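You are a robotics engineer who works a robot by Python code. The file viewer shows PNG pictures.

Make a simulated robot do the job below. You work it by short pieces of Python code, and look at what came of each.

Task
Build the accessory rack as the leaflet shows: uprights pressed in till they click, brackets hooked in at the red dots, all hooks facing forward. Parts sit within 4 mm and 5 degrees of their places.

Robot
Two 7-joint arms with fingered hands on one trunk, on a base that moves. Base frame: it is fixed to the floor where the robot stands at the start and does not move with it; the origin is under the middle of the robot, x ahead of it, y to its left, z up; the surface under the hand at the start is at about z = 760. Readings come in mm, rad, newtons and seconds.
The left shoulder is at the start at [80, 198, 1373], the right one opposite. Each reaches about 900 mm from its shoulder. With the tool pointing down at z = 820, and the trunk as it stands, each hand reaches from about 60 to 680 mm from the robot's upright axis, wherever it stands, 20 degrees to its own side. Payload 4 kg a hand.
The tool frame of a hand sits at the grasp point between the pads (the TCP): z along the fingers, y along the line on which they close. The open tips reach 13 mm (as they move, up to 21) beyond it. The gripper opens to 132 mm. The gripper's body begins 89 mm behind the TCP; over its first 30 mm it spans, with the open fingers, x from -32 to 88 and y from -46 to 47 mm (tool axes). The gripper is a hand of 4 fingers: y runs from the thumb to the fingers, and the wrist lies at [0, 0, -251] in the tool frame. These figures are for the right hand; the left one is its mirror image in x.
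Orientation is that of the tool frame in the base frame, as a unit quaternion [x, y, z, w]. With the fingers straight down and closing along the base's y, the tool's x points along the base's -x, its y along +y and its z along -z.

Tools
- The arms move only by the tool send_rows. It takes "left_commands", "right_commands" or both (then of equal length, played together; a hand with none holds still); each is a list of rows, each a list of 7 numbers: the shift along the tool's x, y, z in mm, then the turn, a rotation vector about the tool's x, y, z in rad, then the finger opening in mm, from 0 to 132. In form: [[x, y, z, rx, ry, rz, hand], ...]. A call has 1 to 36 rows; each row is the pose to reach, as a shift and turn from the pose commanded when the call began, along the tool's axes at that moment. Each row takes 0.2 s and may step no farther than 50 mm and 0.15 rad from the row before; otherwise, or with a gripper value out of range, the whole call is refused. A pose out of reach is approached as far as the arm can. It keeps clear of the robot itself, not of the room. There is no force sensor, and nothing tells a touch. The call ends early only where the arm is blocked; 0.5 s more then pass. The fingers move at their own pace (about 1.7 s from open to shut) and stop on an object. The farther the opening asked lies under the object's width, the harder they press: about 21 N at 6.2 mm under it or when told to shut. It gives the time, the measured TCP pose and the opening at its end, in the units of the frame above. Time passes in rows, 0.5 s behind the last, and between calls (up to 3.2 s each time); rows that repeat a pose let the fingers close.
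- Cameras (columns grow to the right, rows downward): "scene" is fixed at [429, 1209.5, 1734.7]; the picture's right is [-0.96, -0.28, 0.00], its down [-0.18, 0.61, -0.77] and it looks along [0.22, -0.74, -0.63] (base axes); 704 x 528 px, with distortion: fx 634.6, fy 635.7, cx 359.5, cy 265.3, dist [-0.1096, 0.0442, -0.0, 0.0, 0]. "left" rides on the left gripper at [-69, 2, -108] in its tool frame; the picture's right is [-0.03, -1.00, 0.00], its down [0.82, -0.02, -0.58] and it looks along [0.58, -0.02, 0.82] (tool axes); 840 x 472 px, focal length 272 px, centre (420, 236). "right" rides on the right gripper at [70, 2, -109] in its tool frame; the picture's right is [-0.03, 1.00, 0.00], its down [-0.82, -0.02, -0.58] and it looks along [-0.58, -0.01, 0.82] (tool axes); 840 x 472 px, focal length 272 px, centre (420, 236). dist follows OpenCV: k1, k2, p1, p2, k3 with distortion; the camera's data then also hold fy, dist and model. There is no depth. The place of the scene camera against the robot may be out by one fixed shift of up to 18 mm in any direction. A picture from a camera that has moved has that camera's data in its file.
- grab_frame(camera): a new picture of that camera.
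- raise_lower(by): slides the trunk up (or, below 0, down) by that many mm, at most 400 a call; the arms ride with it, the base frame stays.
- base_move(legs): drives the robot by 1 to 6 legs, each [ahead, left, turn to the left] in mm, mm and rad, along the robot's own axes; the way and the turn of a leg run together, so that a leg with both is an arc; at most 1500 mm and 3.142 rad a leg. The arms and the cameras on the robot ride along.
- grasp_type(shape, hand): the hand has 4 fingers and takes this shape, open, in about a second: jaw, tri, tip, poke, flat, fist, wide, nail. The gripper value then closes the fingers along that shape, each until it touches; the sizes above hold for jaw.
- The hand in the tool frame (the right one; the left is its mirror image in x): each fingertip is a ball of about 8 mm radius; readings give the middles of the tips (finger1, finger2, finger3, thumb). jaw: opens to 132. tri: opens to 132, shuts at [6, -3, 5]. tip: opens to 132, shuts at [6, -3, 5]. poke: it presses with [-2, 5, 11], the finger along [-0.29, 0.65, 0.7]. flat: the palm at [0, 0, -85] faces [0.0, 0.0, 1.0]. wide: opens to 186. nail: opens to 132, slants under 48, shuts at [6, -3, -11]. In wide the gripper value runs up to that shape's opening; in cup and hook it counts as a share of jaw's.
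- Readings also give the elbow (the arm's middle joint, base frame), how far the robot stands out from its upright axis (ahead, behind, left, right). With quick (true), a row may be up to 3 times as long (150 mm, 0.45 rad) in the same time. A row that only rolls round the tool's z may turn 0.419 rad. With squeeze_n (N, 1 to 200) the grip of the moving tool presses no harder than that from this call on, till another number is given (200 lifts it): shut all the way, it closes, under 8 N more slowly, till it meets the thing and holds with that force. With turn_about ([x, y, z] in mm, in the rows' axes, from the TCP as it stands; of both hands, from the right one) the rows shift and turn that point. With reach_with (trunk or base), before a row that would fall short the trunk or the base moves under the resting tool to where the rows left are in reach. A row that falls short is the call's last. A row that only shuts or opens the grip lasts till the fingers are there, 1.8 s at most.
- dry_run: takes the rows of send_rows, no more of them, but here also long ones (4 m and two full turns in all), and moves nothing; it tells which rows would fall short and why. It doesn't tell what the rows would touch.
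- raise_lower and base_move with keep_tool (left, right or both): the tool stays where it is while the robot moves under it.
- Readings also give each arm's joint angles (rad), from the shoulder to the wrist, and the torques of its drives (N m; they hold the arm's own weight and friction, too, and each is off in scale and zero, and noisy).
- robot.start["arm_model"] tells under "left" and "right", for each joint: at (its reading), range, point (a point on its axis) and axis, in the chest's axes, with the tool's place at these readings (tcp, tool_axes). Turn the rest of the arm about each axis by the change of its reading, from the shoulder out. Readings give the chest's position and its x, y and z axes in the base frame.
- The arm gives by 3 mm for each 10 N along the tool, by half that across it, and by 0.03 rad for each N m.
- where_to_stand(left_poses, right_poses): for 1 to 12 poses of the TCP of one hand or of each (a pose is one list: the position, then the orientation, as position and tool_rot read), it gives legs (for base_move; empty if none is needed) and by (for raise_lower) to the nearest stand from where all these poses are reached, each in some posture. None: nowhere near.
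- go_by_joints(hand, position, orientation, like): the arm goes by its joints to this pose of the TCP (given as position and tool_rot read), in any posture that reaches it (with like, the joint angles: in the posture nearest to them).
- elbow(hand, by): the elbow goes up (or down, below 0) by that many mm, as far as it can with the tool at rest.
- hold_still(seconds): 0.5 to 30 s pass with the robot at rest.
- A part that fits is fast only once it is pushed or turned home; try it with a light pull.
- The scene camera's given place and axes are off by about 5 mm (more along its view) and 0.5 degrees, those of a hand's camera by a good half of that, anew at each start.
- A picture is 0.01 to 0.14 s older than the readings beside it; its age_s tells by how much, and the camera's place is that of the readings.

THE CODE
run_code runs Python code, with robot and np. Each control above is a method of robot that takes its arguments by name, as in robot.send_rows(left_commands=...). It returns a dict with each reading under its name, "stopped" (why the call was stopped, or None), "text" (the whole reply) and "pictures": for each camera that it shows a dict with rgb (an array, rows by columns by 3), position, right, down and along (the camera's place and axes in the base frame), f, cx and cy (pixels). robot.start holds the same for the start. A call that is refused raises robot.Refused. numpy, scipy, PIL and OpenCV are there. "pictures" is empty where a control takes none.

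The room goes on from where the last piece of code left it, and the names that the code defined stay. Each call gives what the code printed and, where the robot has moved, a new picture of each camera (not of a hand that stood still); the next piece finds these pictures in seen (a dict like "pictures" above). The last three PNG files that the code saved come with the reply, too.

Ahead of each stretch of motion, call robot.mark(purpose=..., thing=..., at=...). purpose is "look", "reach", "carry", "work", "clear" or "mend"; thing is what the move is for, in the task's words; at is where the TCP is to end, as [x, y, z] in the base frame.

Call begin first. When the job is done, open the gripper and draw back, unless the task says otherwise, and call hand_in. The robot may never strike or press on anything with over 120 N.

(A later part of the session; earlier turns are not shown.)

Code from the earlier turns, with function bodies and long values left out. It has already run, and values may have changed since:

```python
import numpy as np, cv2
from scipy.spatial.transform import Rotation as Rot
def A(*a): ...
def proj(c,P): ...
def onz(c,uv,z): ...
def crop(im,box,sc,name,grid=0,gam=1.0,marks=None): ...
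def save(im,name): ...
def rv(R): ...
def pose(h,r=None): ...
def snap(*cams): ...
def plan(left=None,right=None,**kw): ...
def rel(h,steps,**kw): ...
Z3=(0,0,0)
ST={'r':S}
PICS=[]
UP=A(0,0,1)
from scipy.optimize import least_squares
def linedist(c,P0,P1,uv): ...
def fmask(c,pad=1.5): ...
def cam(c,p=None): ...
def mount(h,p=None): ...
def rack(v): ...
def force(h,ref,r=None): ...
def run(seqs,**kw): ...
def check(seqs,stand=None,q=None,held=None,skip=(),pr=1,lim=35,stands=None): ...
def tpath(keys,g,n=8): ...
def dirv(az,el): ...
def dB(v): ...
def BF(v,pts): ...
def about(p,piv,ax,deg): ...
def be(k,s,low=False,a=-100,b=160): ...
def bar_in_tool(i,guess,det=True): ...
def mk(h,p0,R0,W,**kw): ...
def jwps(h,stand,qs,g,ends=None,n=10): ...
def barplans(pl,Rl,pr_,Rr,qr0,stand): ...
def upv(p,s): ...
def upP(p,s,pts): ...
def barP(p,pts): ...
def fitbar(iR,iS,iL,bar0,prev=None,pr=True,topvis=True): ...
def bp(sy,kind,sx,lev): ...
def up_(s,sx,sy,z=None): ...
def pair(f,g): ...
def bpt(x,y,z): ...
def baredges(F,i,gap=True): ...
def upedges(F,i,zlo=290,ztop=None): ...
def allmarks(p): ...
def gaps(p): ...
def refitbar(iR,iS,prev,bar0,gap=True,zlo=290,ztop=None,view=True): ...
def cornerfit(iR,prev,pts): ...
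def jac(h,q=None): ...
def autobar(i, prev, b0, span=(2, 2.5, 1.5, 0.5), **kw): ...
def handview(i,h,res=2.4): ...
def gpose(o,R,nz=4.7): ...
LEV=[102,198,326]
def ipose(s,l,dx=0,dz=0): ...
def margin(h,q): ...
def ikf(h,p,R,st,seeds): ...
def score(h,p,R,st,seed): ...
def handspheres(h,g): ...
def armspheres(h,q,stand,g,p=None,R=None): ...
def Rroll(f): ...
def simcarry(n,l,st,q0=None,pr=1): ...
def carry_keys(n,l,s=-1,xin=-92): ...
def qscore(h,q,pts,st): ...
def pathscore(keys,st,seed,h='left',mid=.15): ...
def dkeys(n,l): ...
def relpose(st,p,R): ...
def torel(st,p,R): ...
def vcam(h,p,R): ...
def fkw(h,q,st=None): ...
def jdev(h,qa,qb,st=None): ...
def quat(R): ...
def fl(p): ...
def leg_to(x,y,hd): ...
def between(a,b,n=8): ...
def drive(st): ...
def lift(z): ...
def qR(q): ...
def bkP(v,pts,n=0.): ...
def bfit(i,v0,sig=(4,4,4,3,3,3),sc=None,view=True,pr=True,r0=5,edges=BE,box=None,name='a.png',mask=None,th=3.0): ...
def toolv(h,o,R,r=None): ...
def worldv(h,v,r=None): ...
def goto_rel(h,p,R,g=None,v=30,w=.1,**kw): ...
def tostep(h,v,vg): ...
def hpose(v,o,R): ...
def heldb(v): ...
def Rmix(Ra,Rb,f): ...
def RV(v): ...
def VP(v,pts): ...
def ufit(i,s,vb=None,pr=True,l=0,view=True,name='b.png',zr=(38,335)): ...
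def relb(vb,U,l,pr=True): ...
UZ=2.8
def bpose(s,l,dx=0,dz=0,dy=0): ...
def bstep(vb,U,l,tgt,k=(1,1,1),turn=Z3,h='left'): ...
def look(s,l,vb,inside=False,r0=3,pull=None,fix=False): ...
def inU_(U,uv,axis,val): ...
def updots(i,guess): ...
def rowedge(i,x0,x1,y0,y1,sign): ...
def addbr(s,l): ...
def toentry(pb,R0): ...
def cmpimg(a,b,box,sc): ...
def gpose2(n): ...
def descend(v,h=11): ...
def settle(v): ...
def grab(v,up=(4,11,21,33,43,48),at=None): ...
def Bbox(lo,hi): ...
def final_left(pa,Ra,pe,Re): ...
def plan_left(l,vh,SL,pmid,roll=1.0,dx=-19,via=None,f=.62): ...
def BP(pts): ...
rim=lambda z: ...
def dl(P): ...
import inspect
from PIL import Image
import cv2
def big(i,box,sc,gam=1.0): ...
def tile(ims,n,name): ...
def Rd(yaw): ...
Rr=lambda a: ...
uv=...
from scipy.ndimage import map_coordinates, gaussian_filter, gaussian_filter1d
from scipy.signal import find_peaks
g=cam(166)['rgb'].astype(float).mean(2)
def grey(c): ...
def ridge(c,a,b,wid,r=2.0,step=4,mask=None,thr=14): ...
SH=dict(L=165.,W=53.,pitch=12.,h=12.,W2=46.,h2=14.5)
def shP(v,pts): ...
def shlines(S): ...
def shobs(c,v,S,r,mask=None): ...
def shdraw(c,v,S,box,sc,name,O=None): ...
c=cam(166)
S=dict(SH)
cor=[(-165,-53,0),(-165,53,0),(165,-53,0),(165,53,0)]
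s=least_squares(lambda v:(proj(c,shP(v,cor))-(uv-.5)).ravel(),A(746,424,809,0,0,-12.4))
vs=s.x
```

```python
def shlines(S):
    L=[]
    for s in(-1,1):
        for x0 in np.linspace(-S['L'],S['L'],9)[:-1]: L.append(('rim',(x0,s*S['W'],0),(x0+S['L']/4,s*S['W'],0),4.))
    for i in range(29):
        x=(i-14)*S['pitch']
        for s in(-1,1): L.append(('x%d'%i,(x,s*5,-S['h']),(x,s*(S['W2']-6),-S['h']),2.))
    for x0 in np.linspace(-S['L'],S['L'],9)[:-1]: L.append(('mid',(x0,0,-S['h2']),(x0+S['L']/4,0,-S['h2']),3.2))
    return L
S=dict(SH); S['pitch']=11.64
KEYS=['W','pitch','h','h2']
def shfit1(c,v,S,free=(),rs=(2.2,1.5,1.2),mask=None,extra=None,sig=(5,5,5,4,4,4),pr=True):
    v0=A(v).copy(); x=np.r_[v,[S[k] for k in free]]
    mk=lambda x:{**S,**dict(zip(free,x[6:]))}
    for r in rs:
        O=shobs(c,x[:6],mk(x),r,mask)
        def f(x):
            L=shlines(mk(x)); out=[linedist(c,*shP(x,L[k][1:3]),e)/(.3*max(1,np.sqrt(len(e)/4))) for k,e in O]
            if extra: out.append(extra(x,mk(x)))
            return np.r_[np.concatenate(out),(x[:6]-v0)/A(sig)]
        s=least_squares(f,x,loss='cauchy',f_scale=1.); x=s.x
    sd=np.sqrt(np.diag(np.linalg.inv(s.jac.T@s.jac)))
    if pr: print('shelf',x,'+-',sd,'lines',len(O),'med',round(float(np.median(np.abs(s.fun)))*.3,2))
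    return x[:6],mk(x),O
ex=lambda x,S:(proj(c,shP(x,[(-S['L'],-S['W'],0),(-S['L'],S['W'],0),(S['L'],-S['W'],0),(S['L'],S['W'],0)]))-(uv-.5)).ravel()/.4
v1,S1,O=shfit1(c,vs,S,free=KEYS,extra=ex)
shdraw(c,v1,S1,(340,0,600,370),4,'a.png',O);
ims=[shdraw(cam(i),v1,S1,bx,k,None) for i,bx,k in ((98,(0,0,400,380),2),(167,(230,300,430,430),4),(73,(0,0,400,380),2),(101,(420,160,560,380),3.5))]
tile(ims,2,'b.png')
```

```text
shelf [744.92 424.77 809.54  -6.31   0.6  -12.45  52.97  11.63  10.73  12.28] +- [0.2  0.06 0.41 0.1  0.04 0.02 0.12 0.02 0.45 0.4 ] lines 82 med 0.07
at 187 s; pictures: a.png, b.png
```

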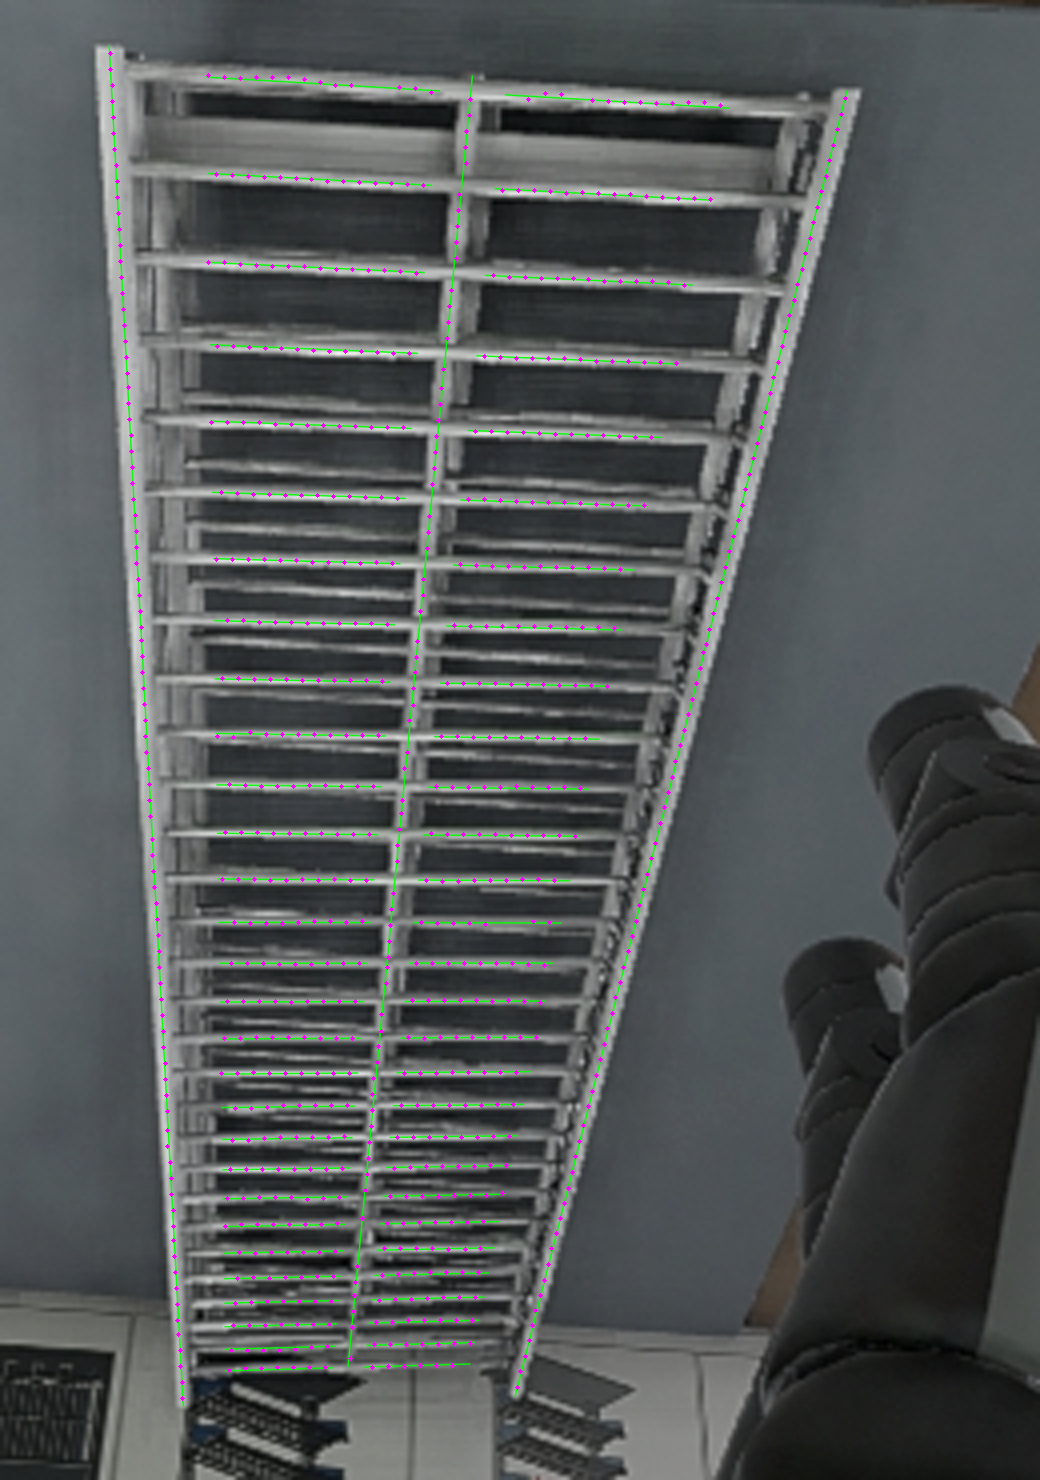

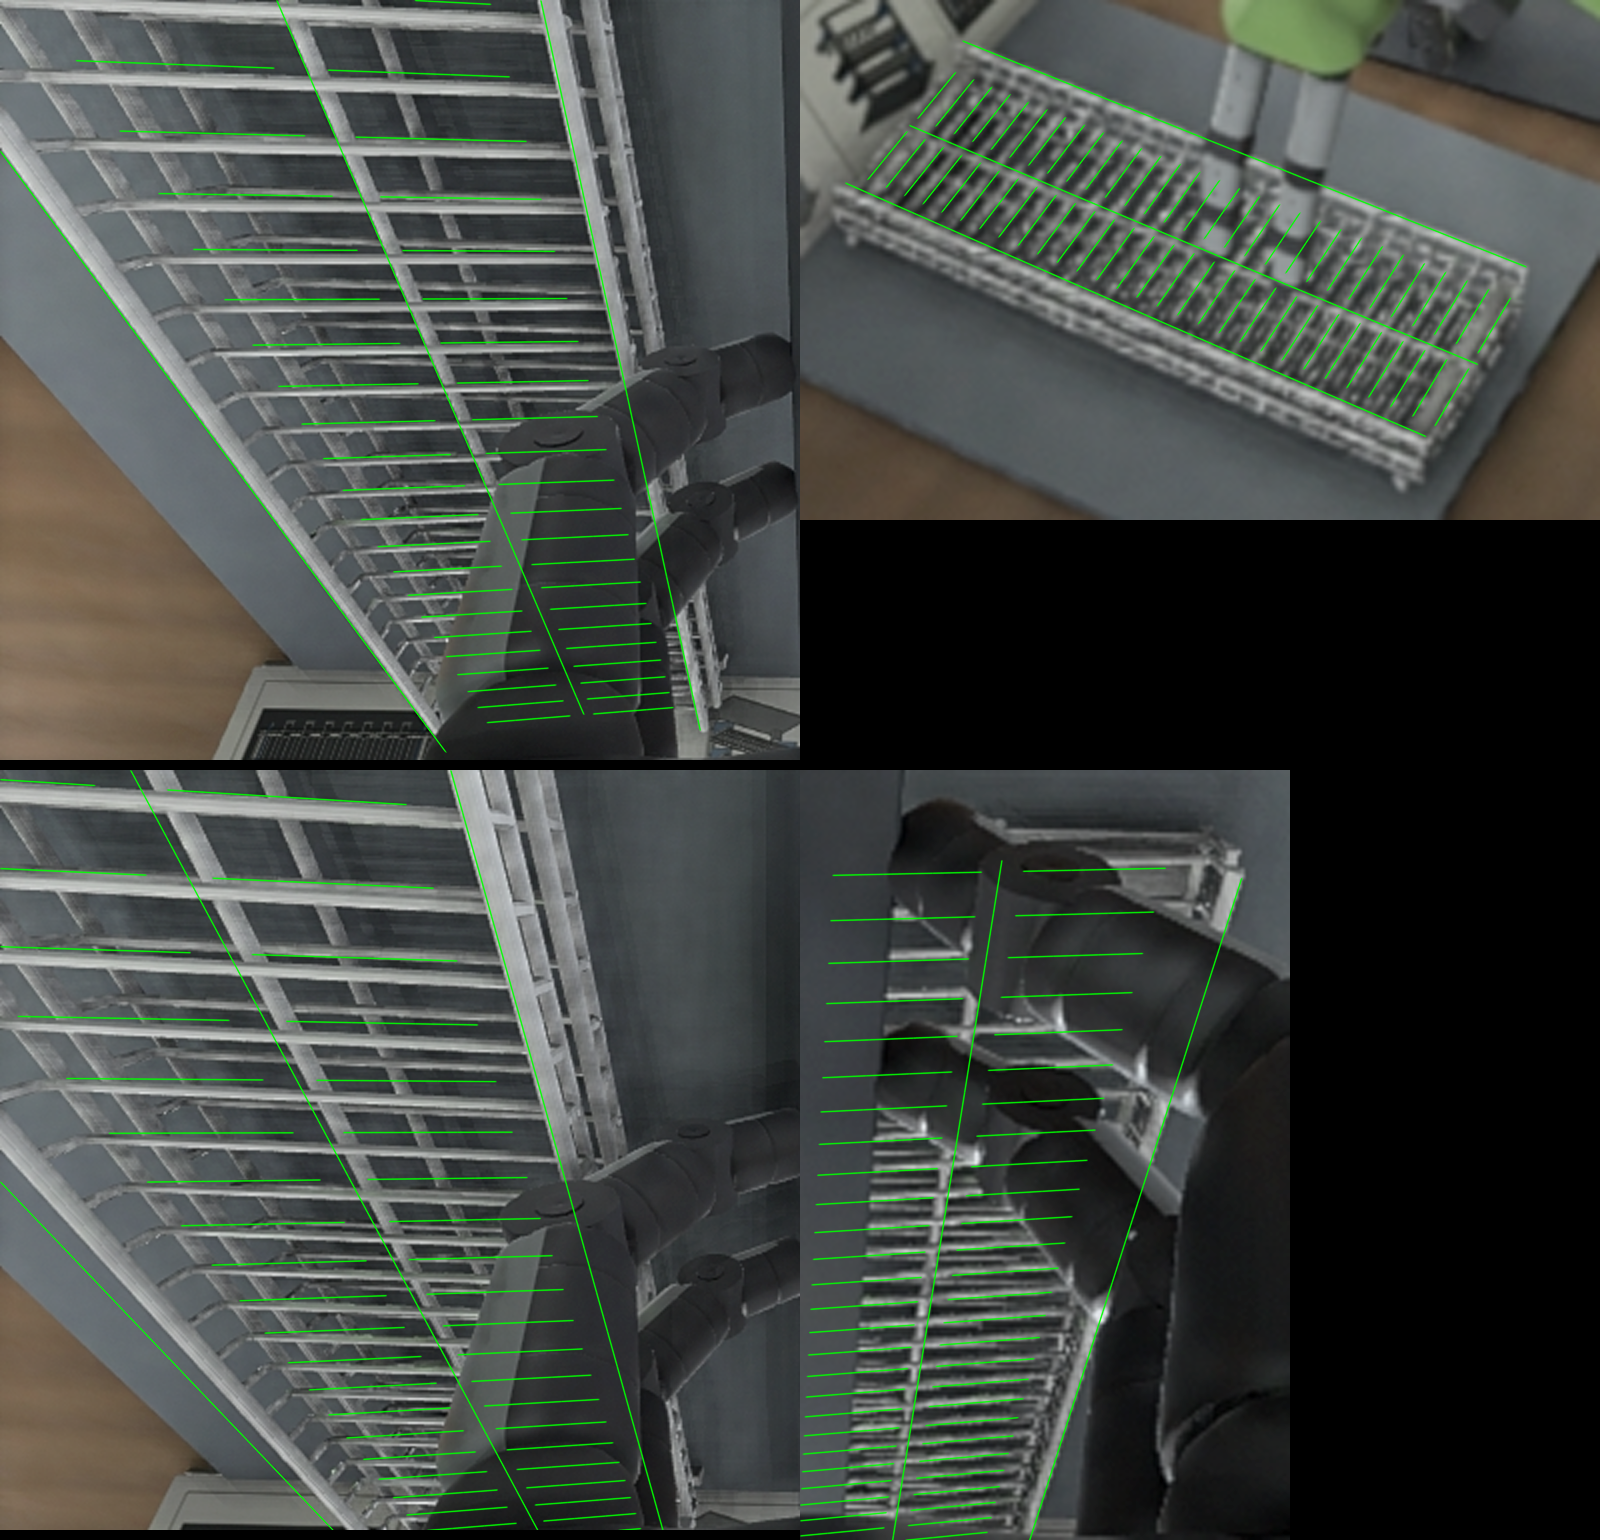

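```python
FLIP=np.diag([1.,-1,-1])
def shR(v): return Rot.from_rotvec(np.radians(v[3:6])).as_matrix()
def shhand(v,up,dx=0): return shP(v,[(dx,0,up)])[0],shR(v)@FLIP
pe,Re=shhand(v1,33); p0,R0=pose('left')
s1=plan(left=tpath([(p0,R0),(p0*.4+pe*.6+6*UP,Rmix(R0,Re,.7)),(pe,Re)],132),v=36,w=.1)
Q,i1,W=check(s1,lim=30); print(pe)
r=run(s1); c2=snap('left'); c=cam(c2['id'])
v2,S2,O=shfit1(c,v1,S1,rs=(5,3,1.5,1.2),mask=fmask(PICS[c['id']],pad=1))
shdraw(c,v2,S2,(230,0,620,390),3.5,'a.png',O);
```

```text
left rows 4 {'err': 0.01, 'dq': 0.25, 'q6': 2.54, 'lim': 0.03} q [-0.09  0.44  0.5   0.98  1.13 -2.54 -0.74]
  clear: left/finger/rim2 13@3; left/finger/shelves 25@3; left/column 82@0; arms 213@(0, 'upper', 'upper')
[745.65 428.34 842.34]
left err [-1.55  2.96 -0.64] rot deg [0.16 0.43 0.13] w 132.2
pic 168 left
shelf [747.1  423.58 809.28  -6.18   0.37 -12.44] +- [0.03 0.04 0.06 0.09 0.03 0.02] lines 65 med 0.1
at 188 s; pictures: scene, left, a.png
```

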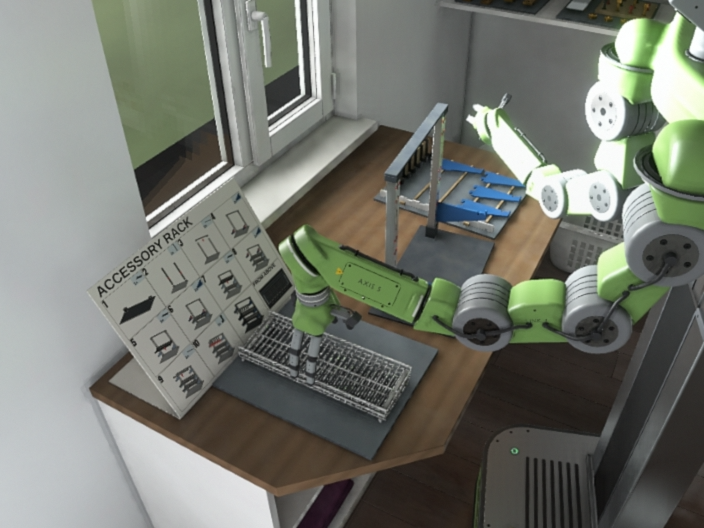

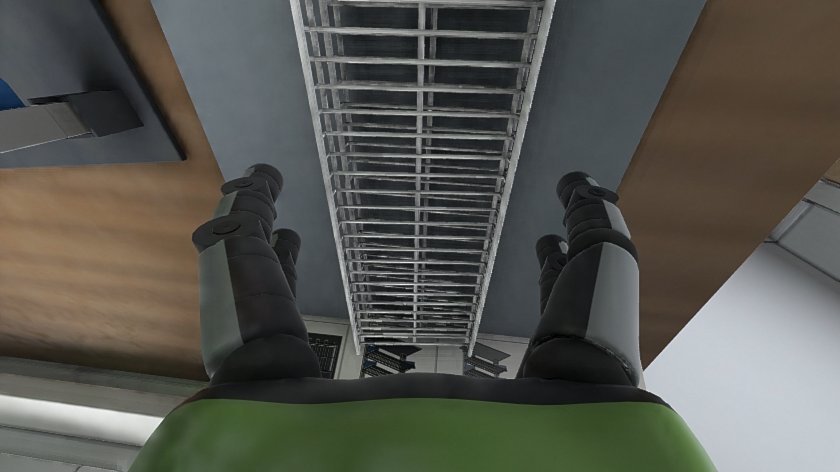

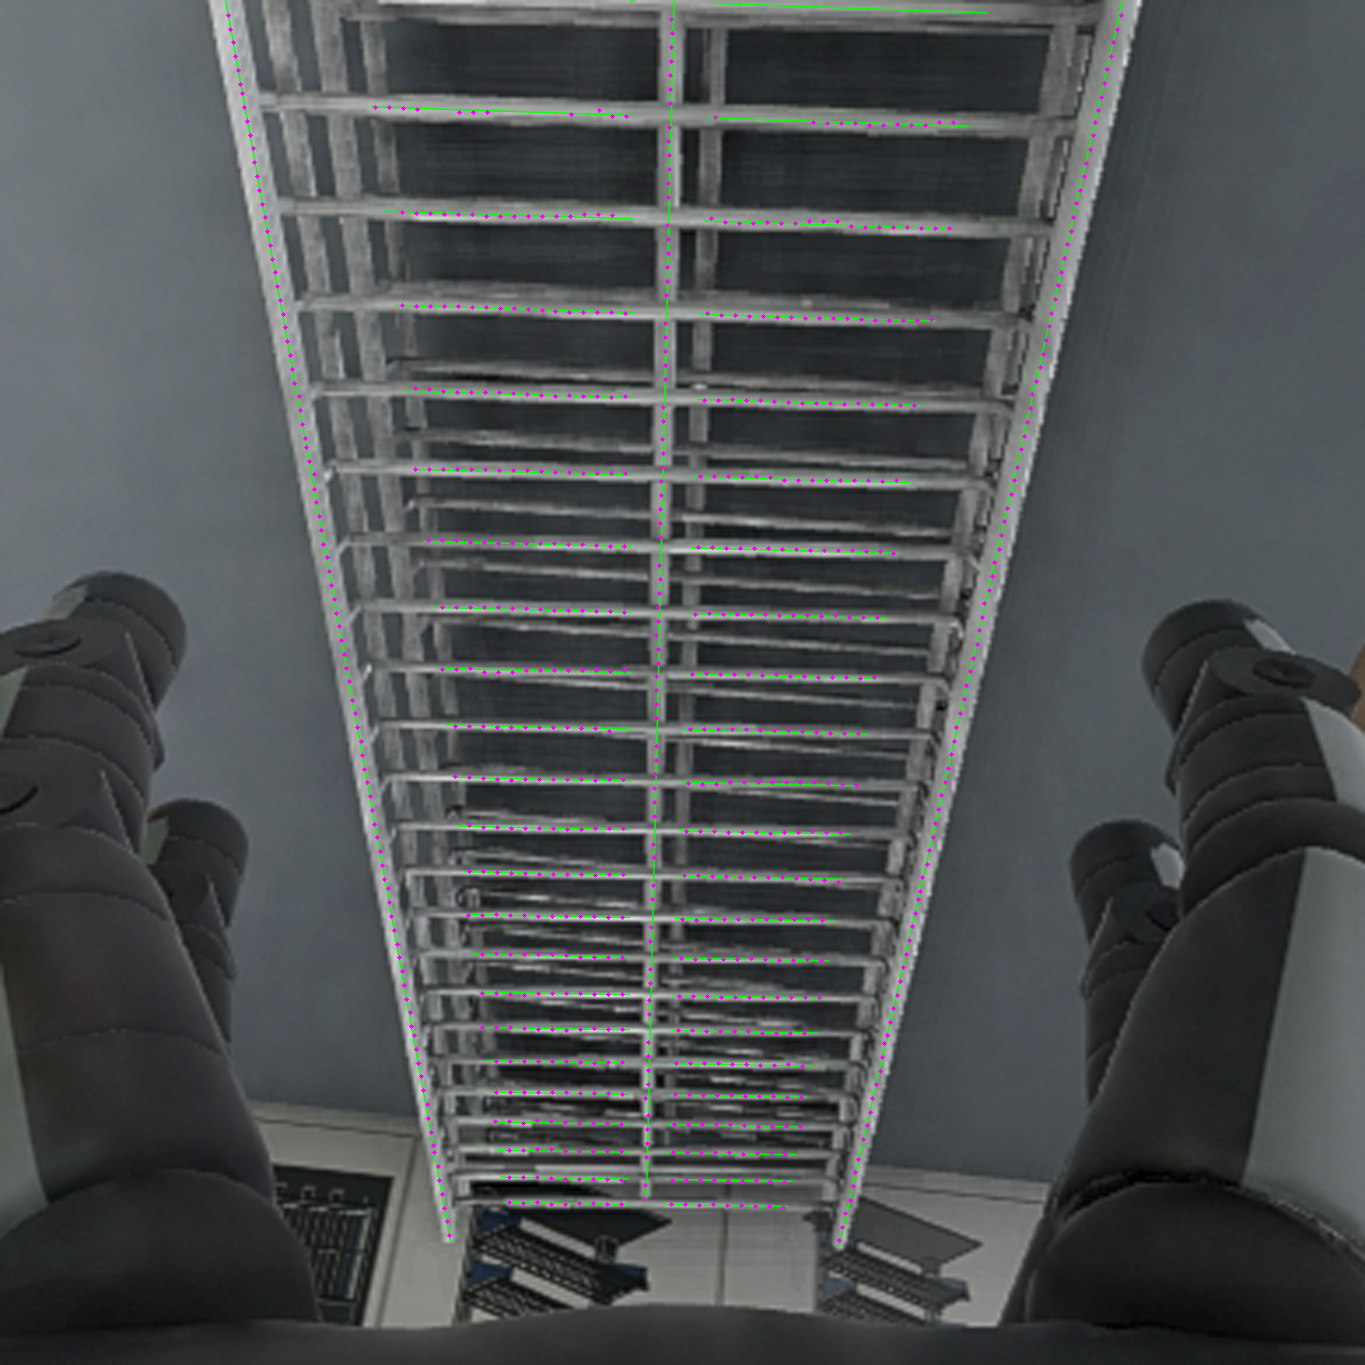

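```python
k=1.018; S=dict(S1); 
for kk in S: S[kk]=S1[kk]*k
print(S)
v2,_,O=shfit1(c,v2+[1,0,-2.5,0,0,0],S,rs=(3,1.5,1.2),mask=fmask(PICS[c['id']],pad=1))
v1b,_,O=shfit1(cam(166),v1+[2,0,-3.5,0,0,0],S,rs=(3,1.5,1.2))
def tosh(v,P): return (np.array(P)-v[:3])@shR(v)
px=lambda L:np.array([(230+x/3.5-.5,y/3.5-.5) for x,y in L])
for nm,L,z in (('low mid',[(717,50),(702,340),(683,780),(676,960)],775),('low rim R',[(332,60),(347,180),(360,280),(398,640)],787.5),('low floor R',[(378,60),(392,180),(412,400)],775),('up floor R',[(283,60),(305,180),(322,270)],800)):
    P=np.array([onz(c,u,z) for u in px(L)]); print(nm,np.round(tosh(v2,P),1).tolist())
print(shP(v2,[(0,S['W'],0),(0,-S['W'],0)]))
Image.fromarray(big(168,(470,0,570,200),7,.85)).save('a.png')
Image.fromarray(big(167,(340,350,430,430),12,.85)).save('b.png')
```

```text
{'L': 167.97, 'W': np.float64(53.92631617064256), 'pitch': np.float64(11.841409763217392), 'h': np.float64(10.922770735422523), 'W2': 46.828, 'h2': np.float64(12.50038535219739)}
shelf [748.38 423.03 806.68  -6.17   0.38 -12.44] +- [0.03 0.04 0.06 0.09 0.03 0.02] lines 65 med 0.09
shelf [747.63 424.4  806.    -6.3    0.61 -12.45] +- [0.03 0.04 0.06 0.09 0.03 0.02] lines 82 med 0.06
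low mid [[-91.8, 6.6, -30.7], [-53.2, 6.2, -30.9], [35.8, 6.2, -31.4], [90.6, 6.3, -31.6]]
low rim R [[-88.7, -48.8, -24.1], [-74.5, -49.0, -24.2], [-61.2, -49.2, -24.3], [0.7, -51.6, -24.9]]
low floor R [[-89.7, -45.1, -36.3], [-74.5, -45.1, -36.4], [-41.3, -46.1, -36.6]]
up floor R [[-87.6, -51.9, -11.9], [-74.4, -51.5, -11.9], [-63.5, -51.1, -11.9]]
[[759.96 475.38 800.89]
 [736.81 370.68 812.47]]
at 188 s; pictures: a.png, b.png
```

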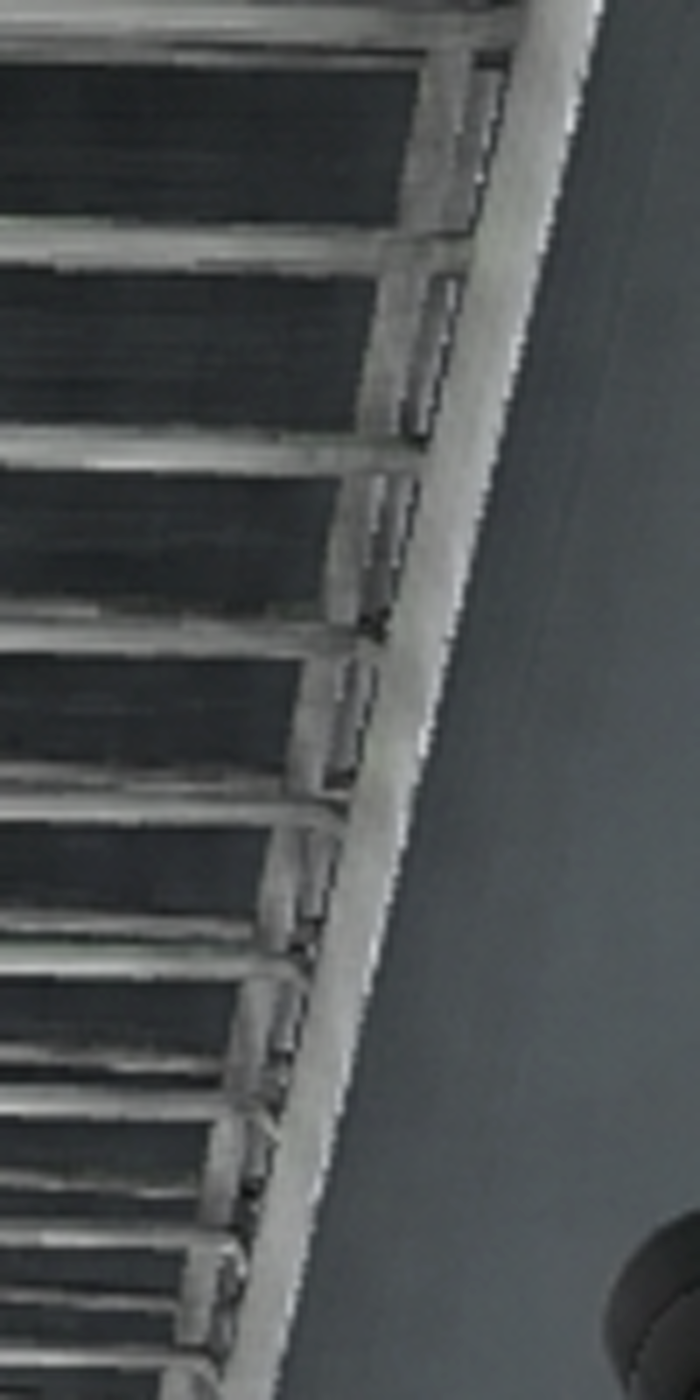

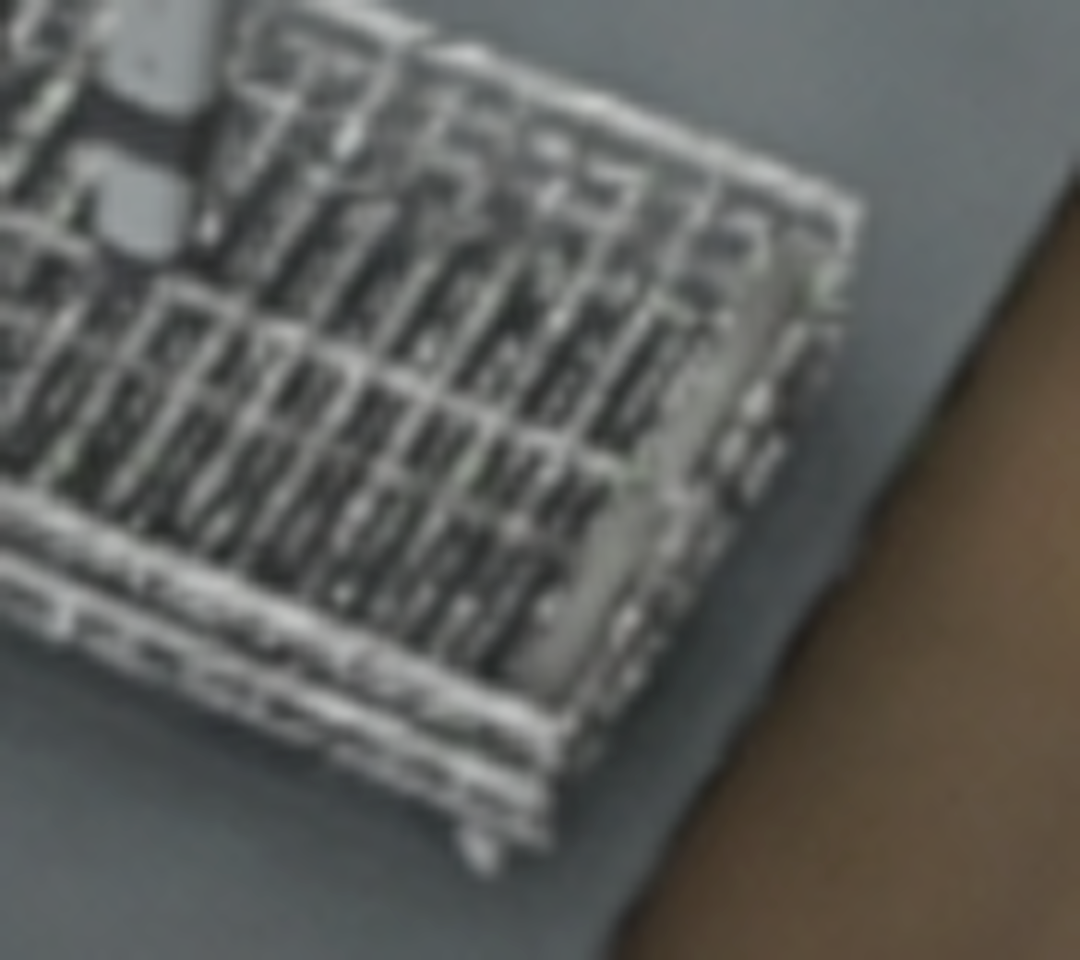

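```python
S['W2']=51.5
def mcam(i):
    M=dict(mount(PICS[i]['name'])); M['id']=i; M['rgb']=PICS[i]['rgb']; M['name']=PICS[i]['name']; M['position']=A(M['position']); M['along']=A(M['along']); return M
def sh_in_tool(v,p=None,T=None):
    if p is None: p,T=pose('left')
    return np.r_[T.T@(v[:3]-p),np.degrees(rv(T.T@shR(v)@FLIP))]
def toolshelf(u):  # u: shelf centre and turn in the tool frame -> pose vector for shP
    return np.r_[u[:3],np.degrees(rv(Rot.from_rotvec(np.radians(u[3:])).as_matrix()@FLIP))]
def shworld(u,p=None,T=None):
    if p is None: p,T=pose('left')
    return np.r_[p+T@u[:3],np.degrees(rv(T@Rot.from_rotvec(np.radians(u[3:])).as_matrix()@FLIP))]
def shlook(u,rs=(4,2.2,1.3),view=True):
    c=snap('left'); c=cam(c['id']); v,_,O=shfit1(c,shworld(u),S,rs=rs,mask=fmask(PICS[c['id']],pad=1),pr=False); u=sh_in_tool(v)
    print('shelf in tool',u,'world',v,'lines',len(O))
    if view: shdraw(c,v,S,(200,0,640,390),3,'a.png',O)
    return u,v
print(sh_in_tool(v2))
pe,Re=shhand(v2,1.0); Re=Rot.from_rotvec(np.radians(0.9)*shR(v2)[:,0]).as_matrix()@Re
p0,R0=pose('left'); d=pe-p0; w=np.degrees(rv(Re@R0.T)); print(d,w)
rel('left',[(d*A(.8,.8,.5),w*.7,132),(d*A(1,1,.88),w,132),(d,w,132)])
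u,v=shlook(sh_in_tool(v2))
```

```text
[ 6.17  3.31 35.56  0.1   0.63  0.18]
[  4.3   -8.16 -34.03] [ 0.84 -0.85 -0.11]
left p [749.1 422.9 807.3] err [-0.85  2.73 -1.01] rot deg [0.03 0.39 0.18] w 132.2
pic 169 left
shelf in tool [-1.7  -0.45  0.59 -0.85  0.1   0.05] world [747.52 423.64 806.66  -6.26   0.22 -12.45] lines 56
at 189 s; pictures: scene, left, a.png
```

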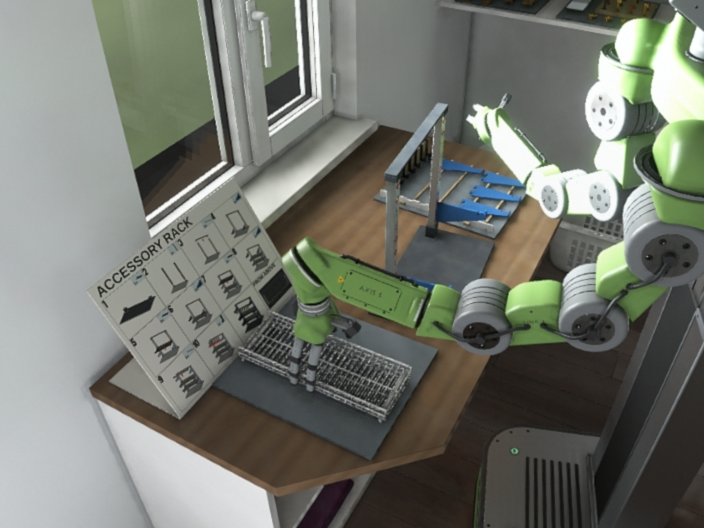

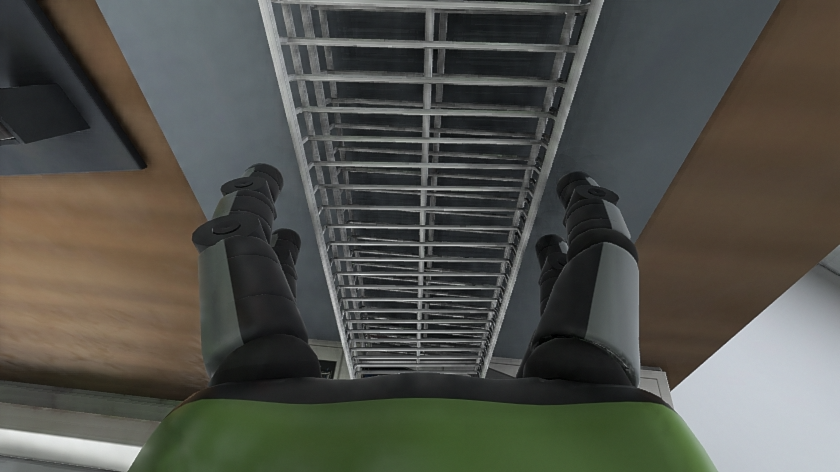

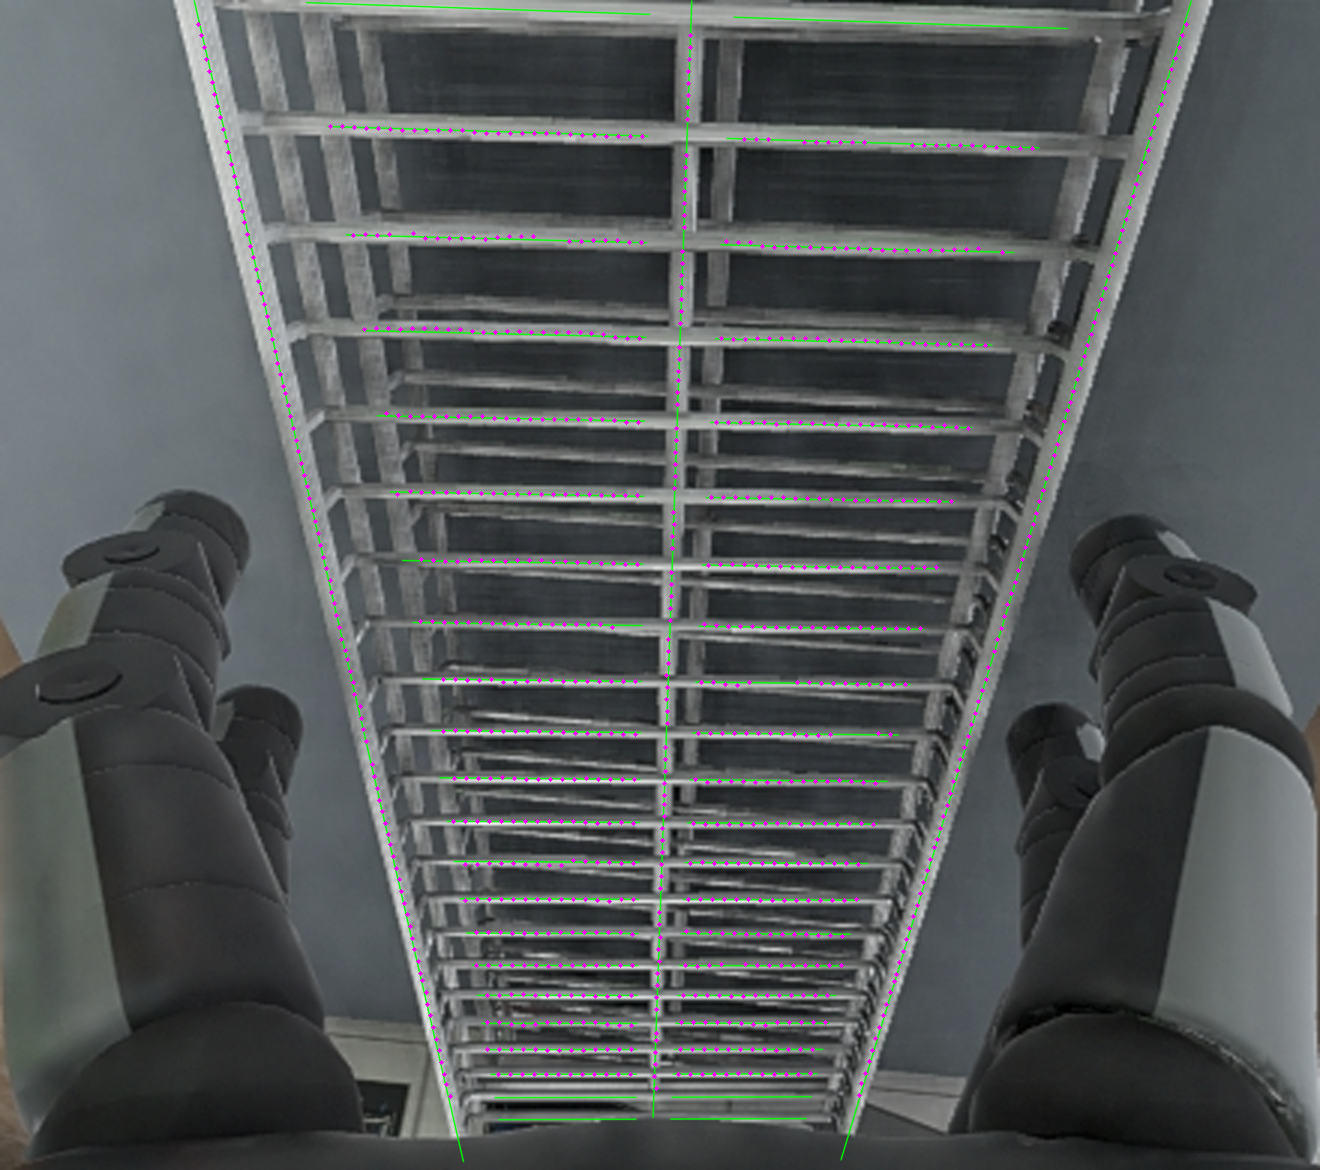

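```python
rel('left',[(Z3,Z3,0)],squeeze_n=10); print(ST['r']['left_fingertips'])
u,v=shlook(u)
```

```text
left p [749.3 422.  807.2] err [-0.65  1.83 -1.11] rot deg [0.16 0.48 0.06] w 114.9
[[-17.6, 61.2, 5.5], [18.1, 60.7, 5.3], [17.4, -67.7, 5.5], [-18.1, -67.1, 4.9]]
pic 170 left
shelf in tool [-1.76 -1.12  1.11 -1.08  0.18 -0.2 ] world [747.81 423.37 805.99  -6.38   0.29 -12.31] lines 56
at 190 s; pictures: scene, left, a.png
```

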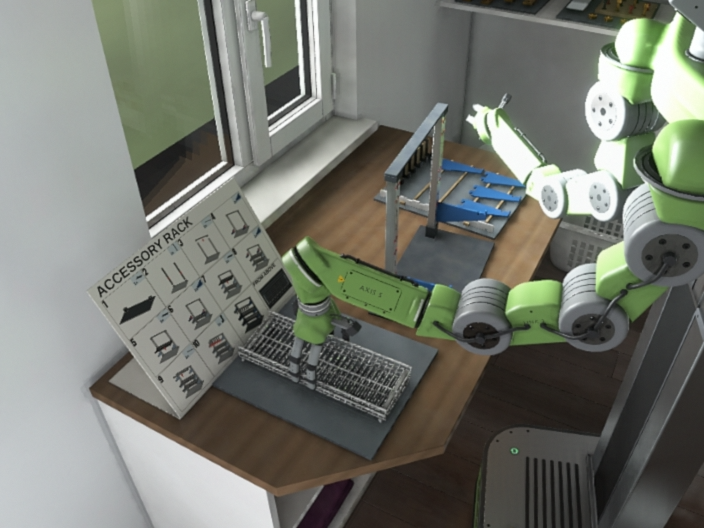

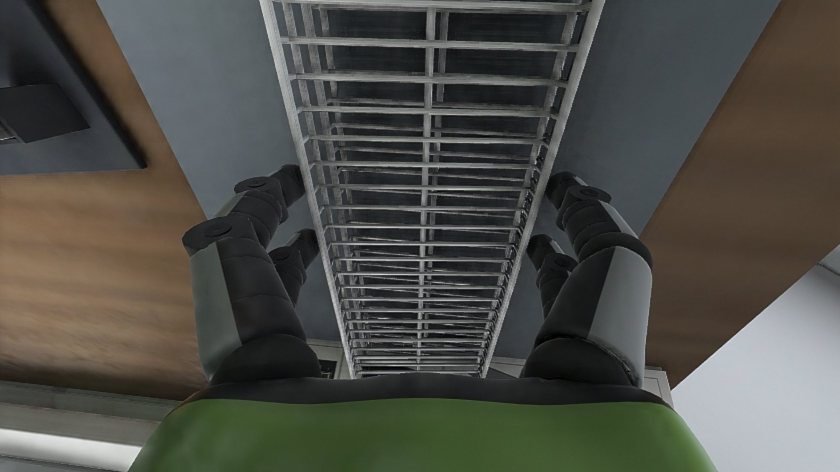

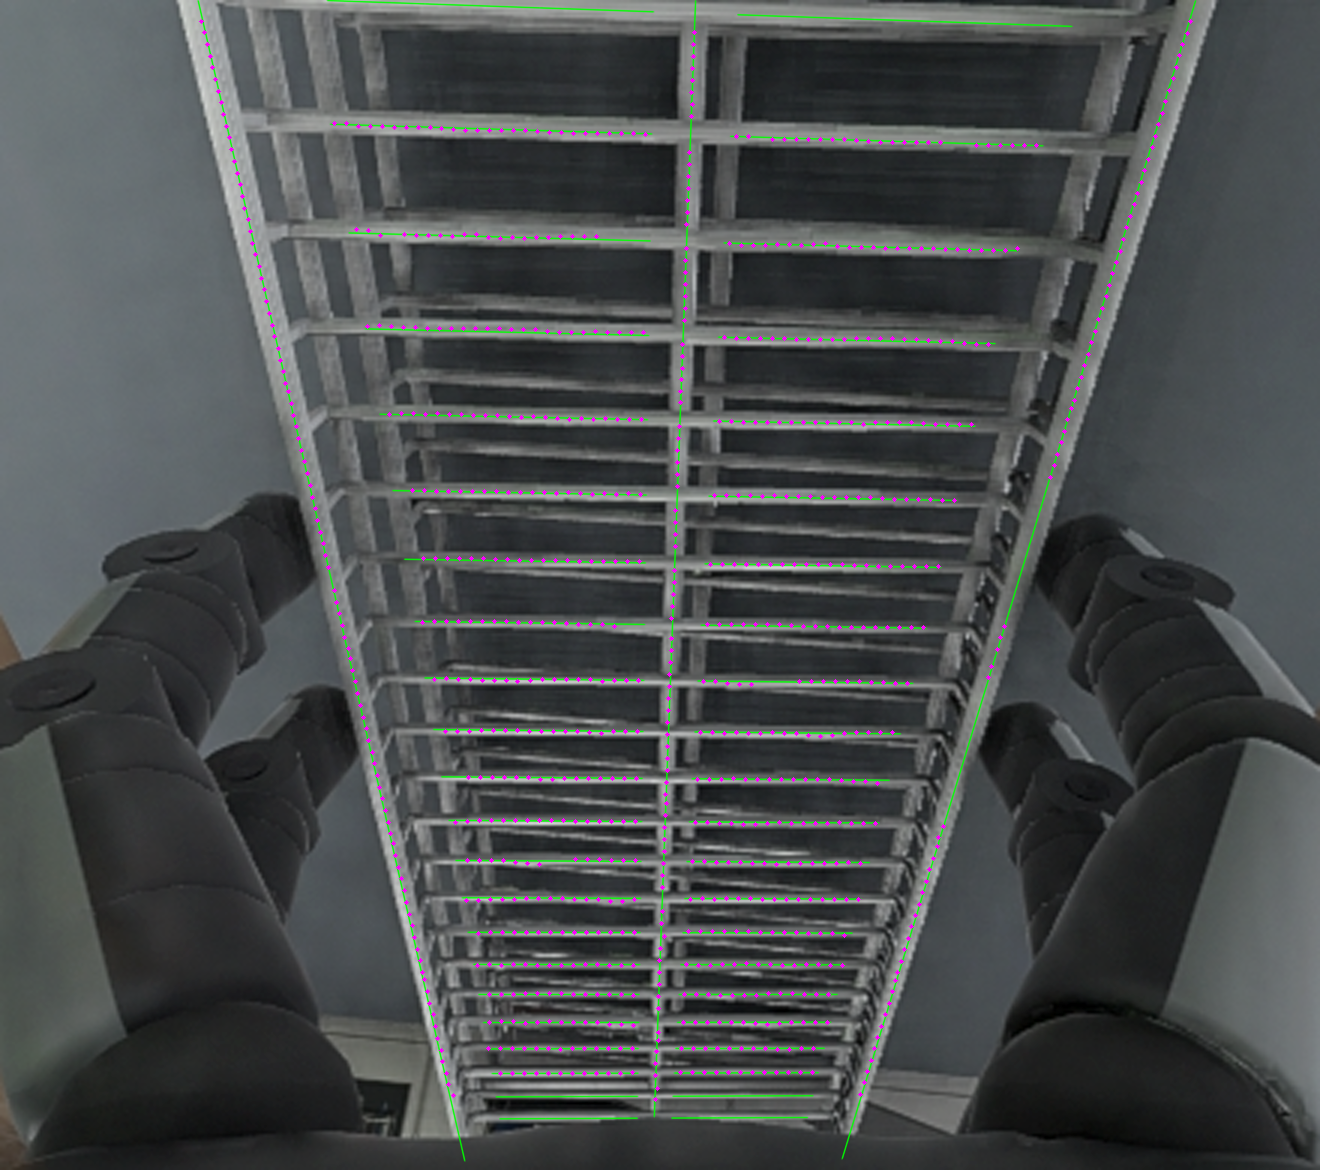

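```python
ref=PICS[169]['read']; print(list(ref.keys())[:30])
try: print(force('left',ref))
except Exception as e: print(e)
tile([big(169,(500,150,610,290),7,.7),big(170,(500,150,610,290),7,.7)],2,'a.png')
cs=snap('scene'); tile([big(167,(270,350,350,410),10,.85),big(cs['id'],(270,350,350,410),10,.85)],2,'b.png')
```

```text
['stopped', 'time_s', 'left_position', 'left_tool_rot', 'left_gripper_width', 'left_shape', 'left_fingertips', 'left_joint angles', 'left_joint torques', 'left_elbow', 'right_position', 'right_tool_rot', 'right_gripper_width', 'right_shape', 'right_fingertips', 'right_joint angles', 'right_joint torques', 'right_elbow', "left joints allow a turn about the tool's z of", 'trunk travel left (down, up)', 'robot x, y, heading', 'stands out', 'chest position', 'chest axes']
[ 0.3  1.4 -0.6 -0.3  0.1 -0. ]
pic 171 scene
at 190 s; pictures: a.png, b.png
```

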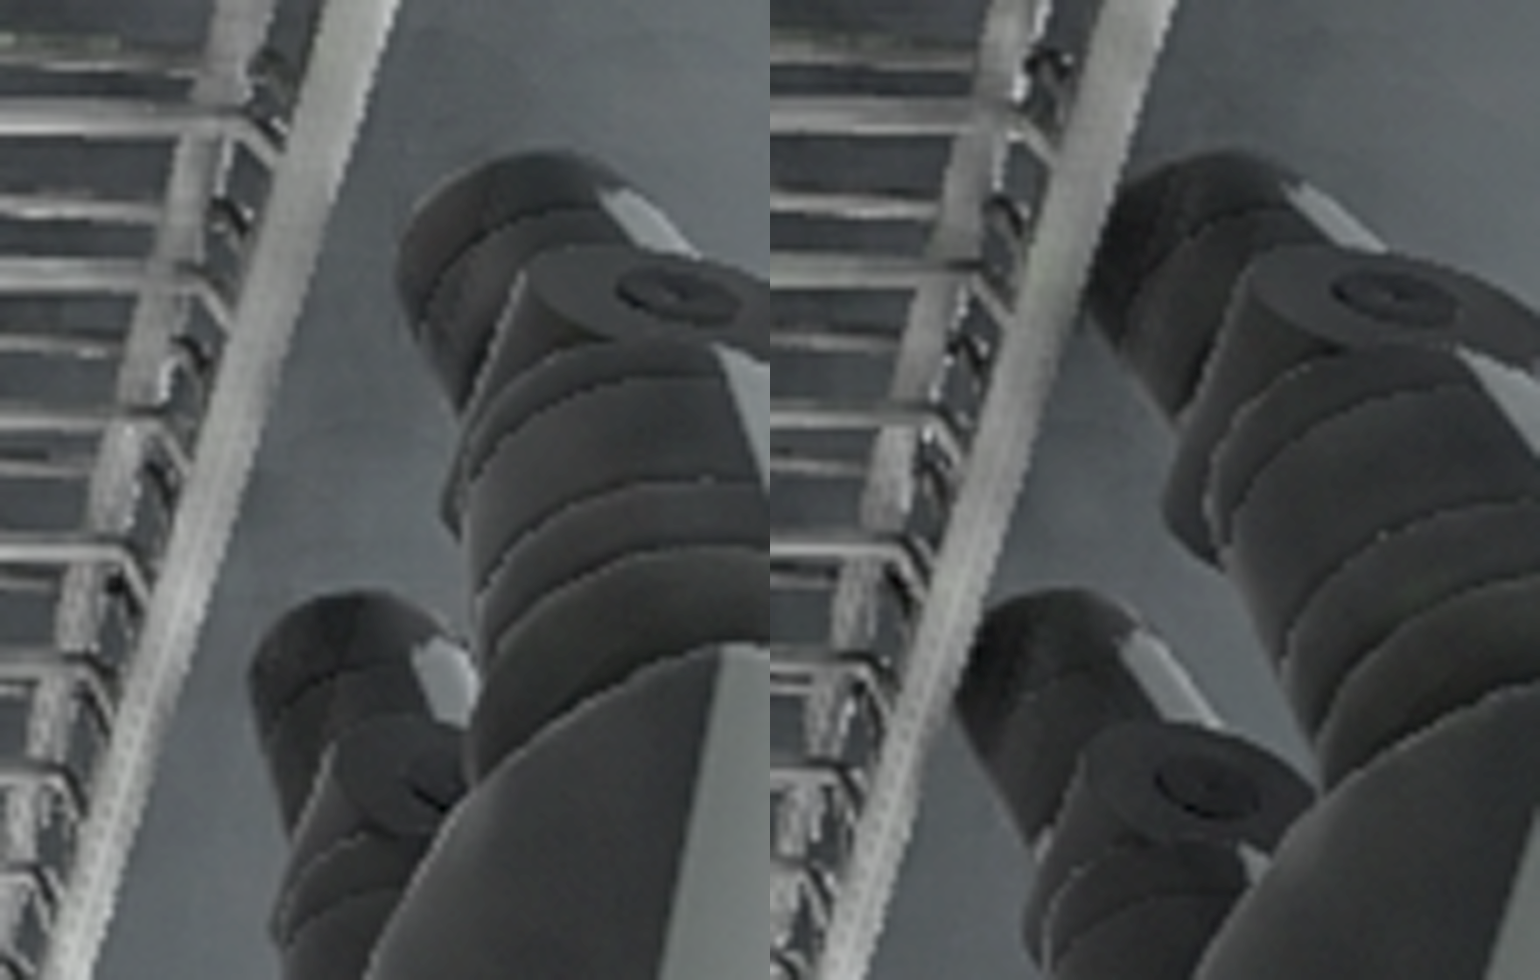

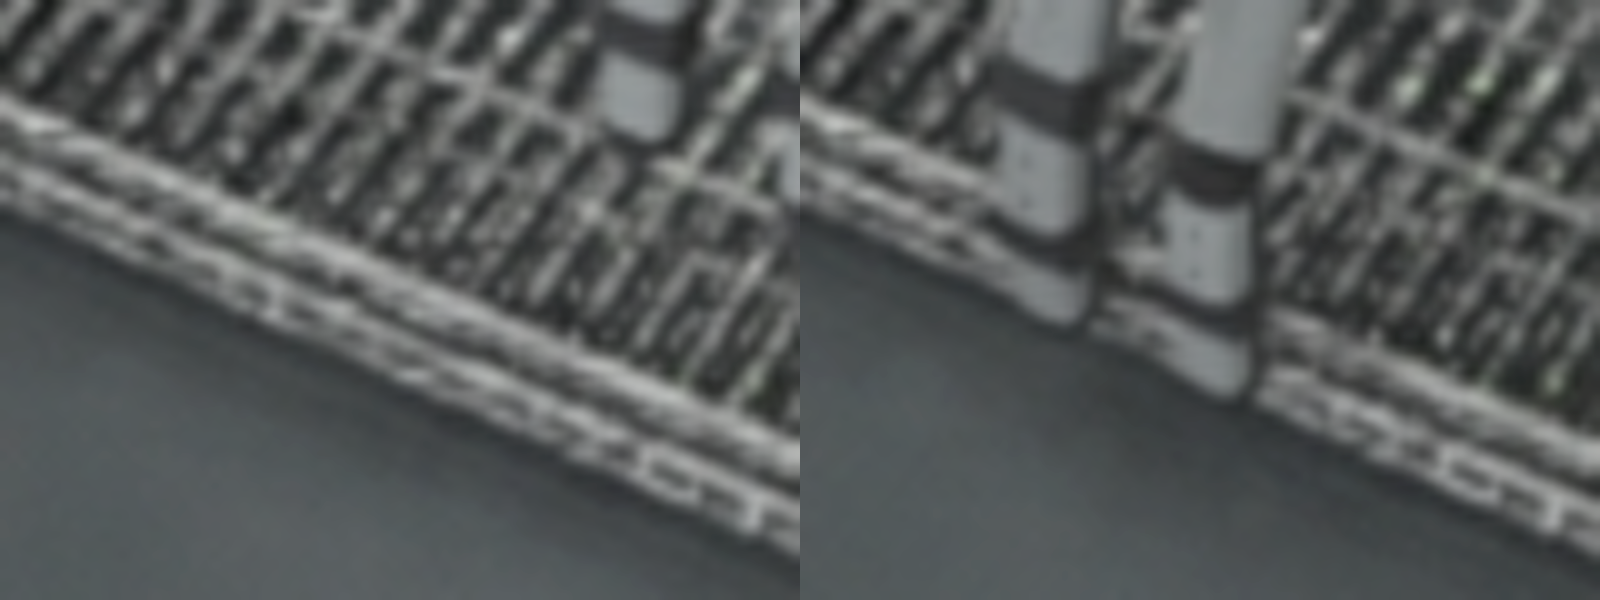

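```python
robot.mark(purpose='carry',thing='wire shelf',at=fl(rack((-69,0,LEV[0]+UZ+14))))
rel('left',[(A(0,0,z),Z3,0) for z in (1,2,3.2)]); print(ST['r']['left_fingertips'],force('left',ref))
u,v=shlook(u,view=False)
cs=snap('scene'); tile([big(171,(230,300,430,430),4,.85),big(cs['id'],(230,300,430,430),4,.85)],2,'b.png')
```

```text
left p [748.5 422.2 809.5] err [-1.45  2.03 -2.01] rot deg [0.16 0.48 0.06] w 109.5
[[-18.0, 58.4, 5.7], [18.1, 58.0, 6.3], [17.5, -64.7, 6.0], [-17.2, -66.1, 5.5]] [-2.9  0.8  3.9 -0.4 -0.1  0.1]
pic 172 left
shelf in tool [-1.51 -1.24  2.96 -0.96  0.37 -0.08] world [747.25 423.46 806.44  -6.28   0.08 -12.42] lines 56
pic 173 scene
at 191 s; pictures: scene, left, b.png
```

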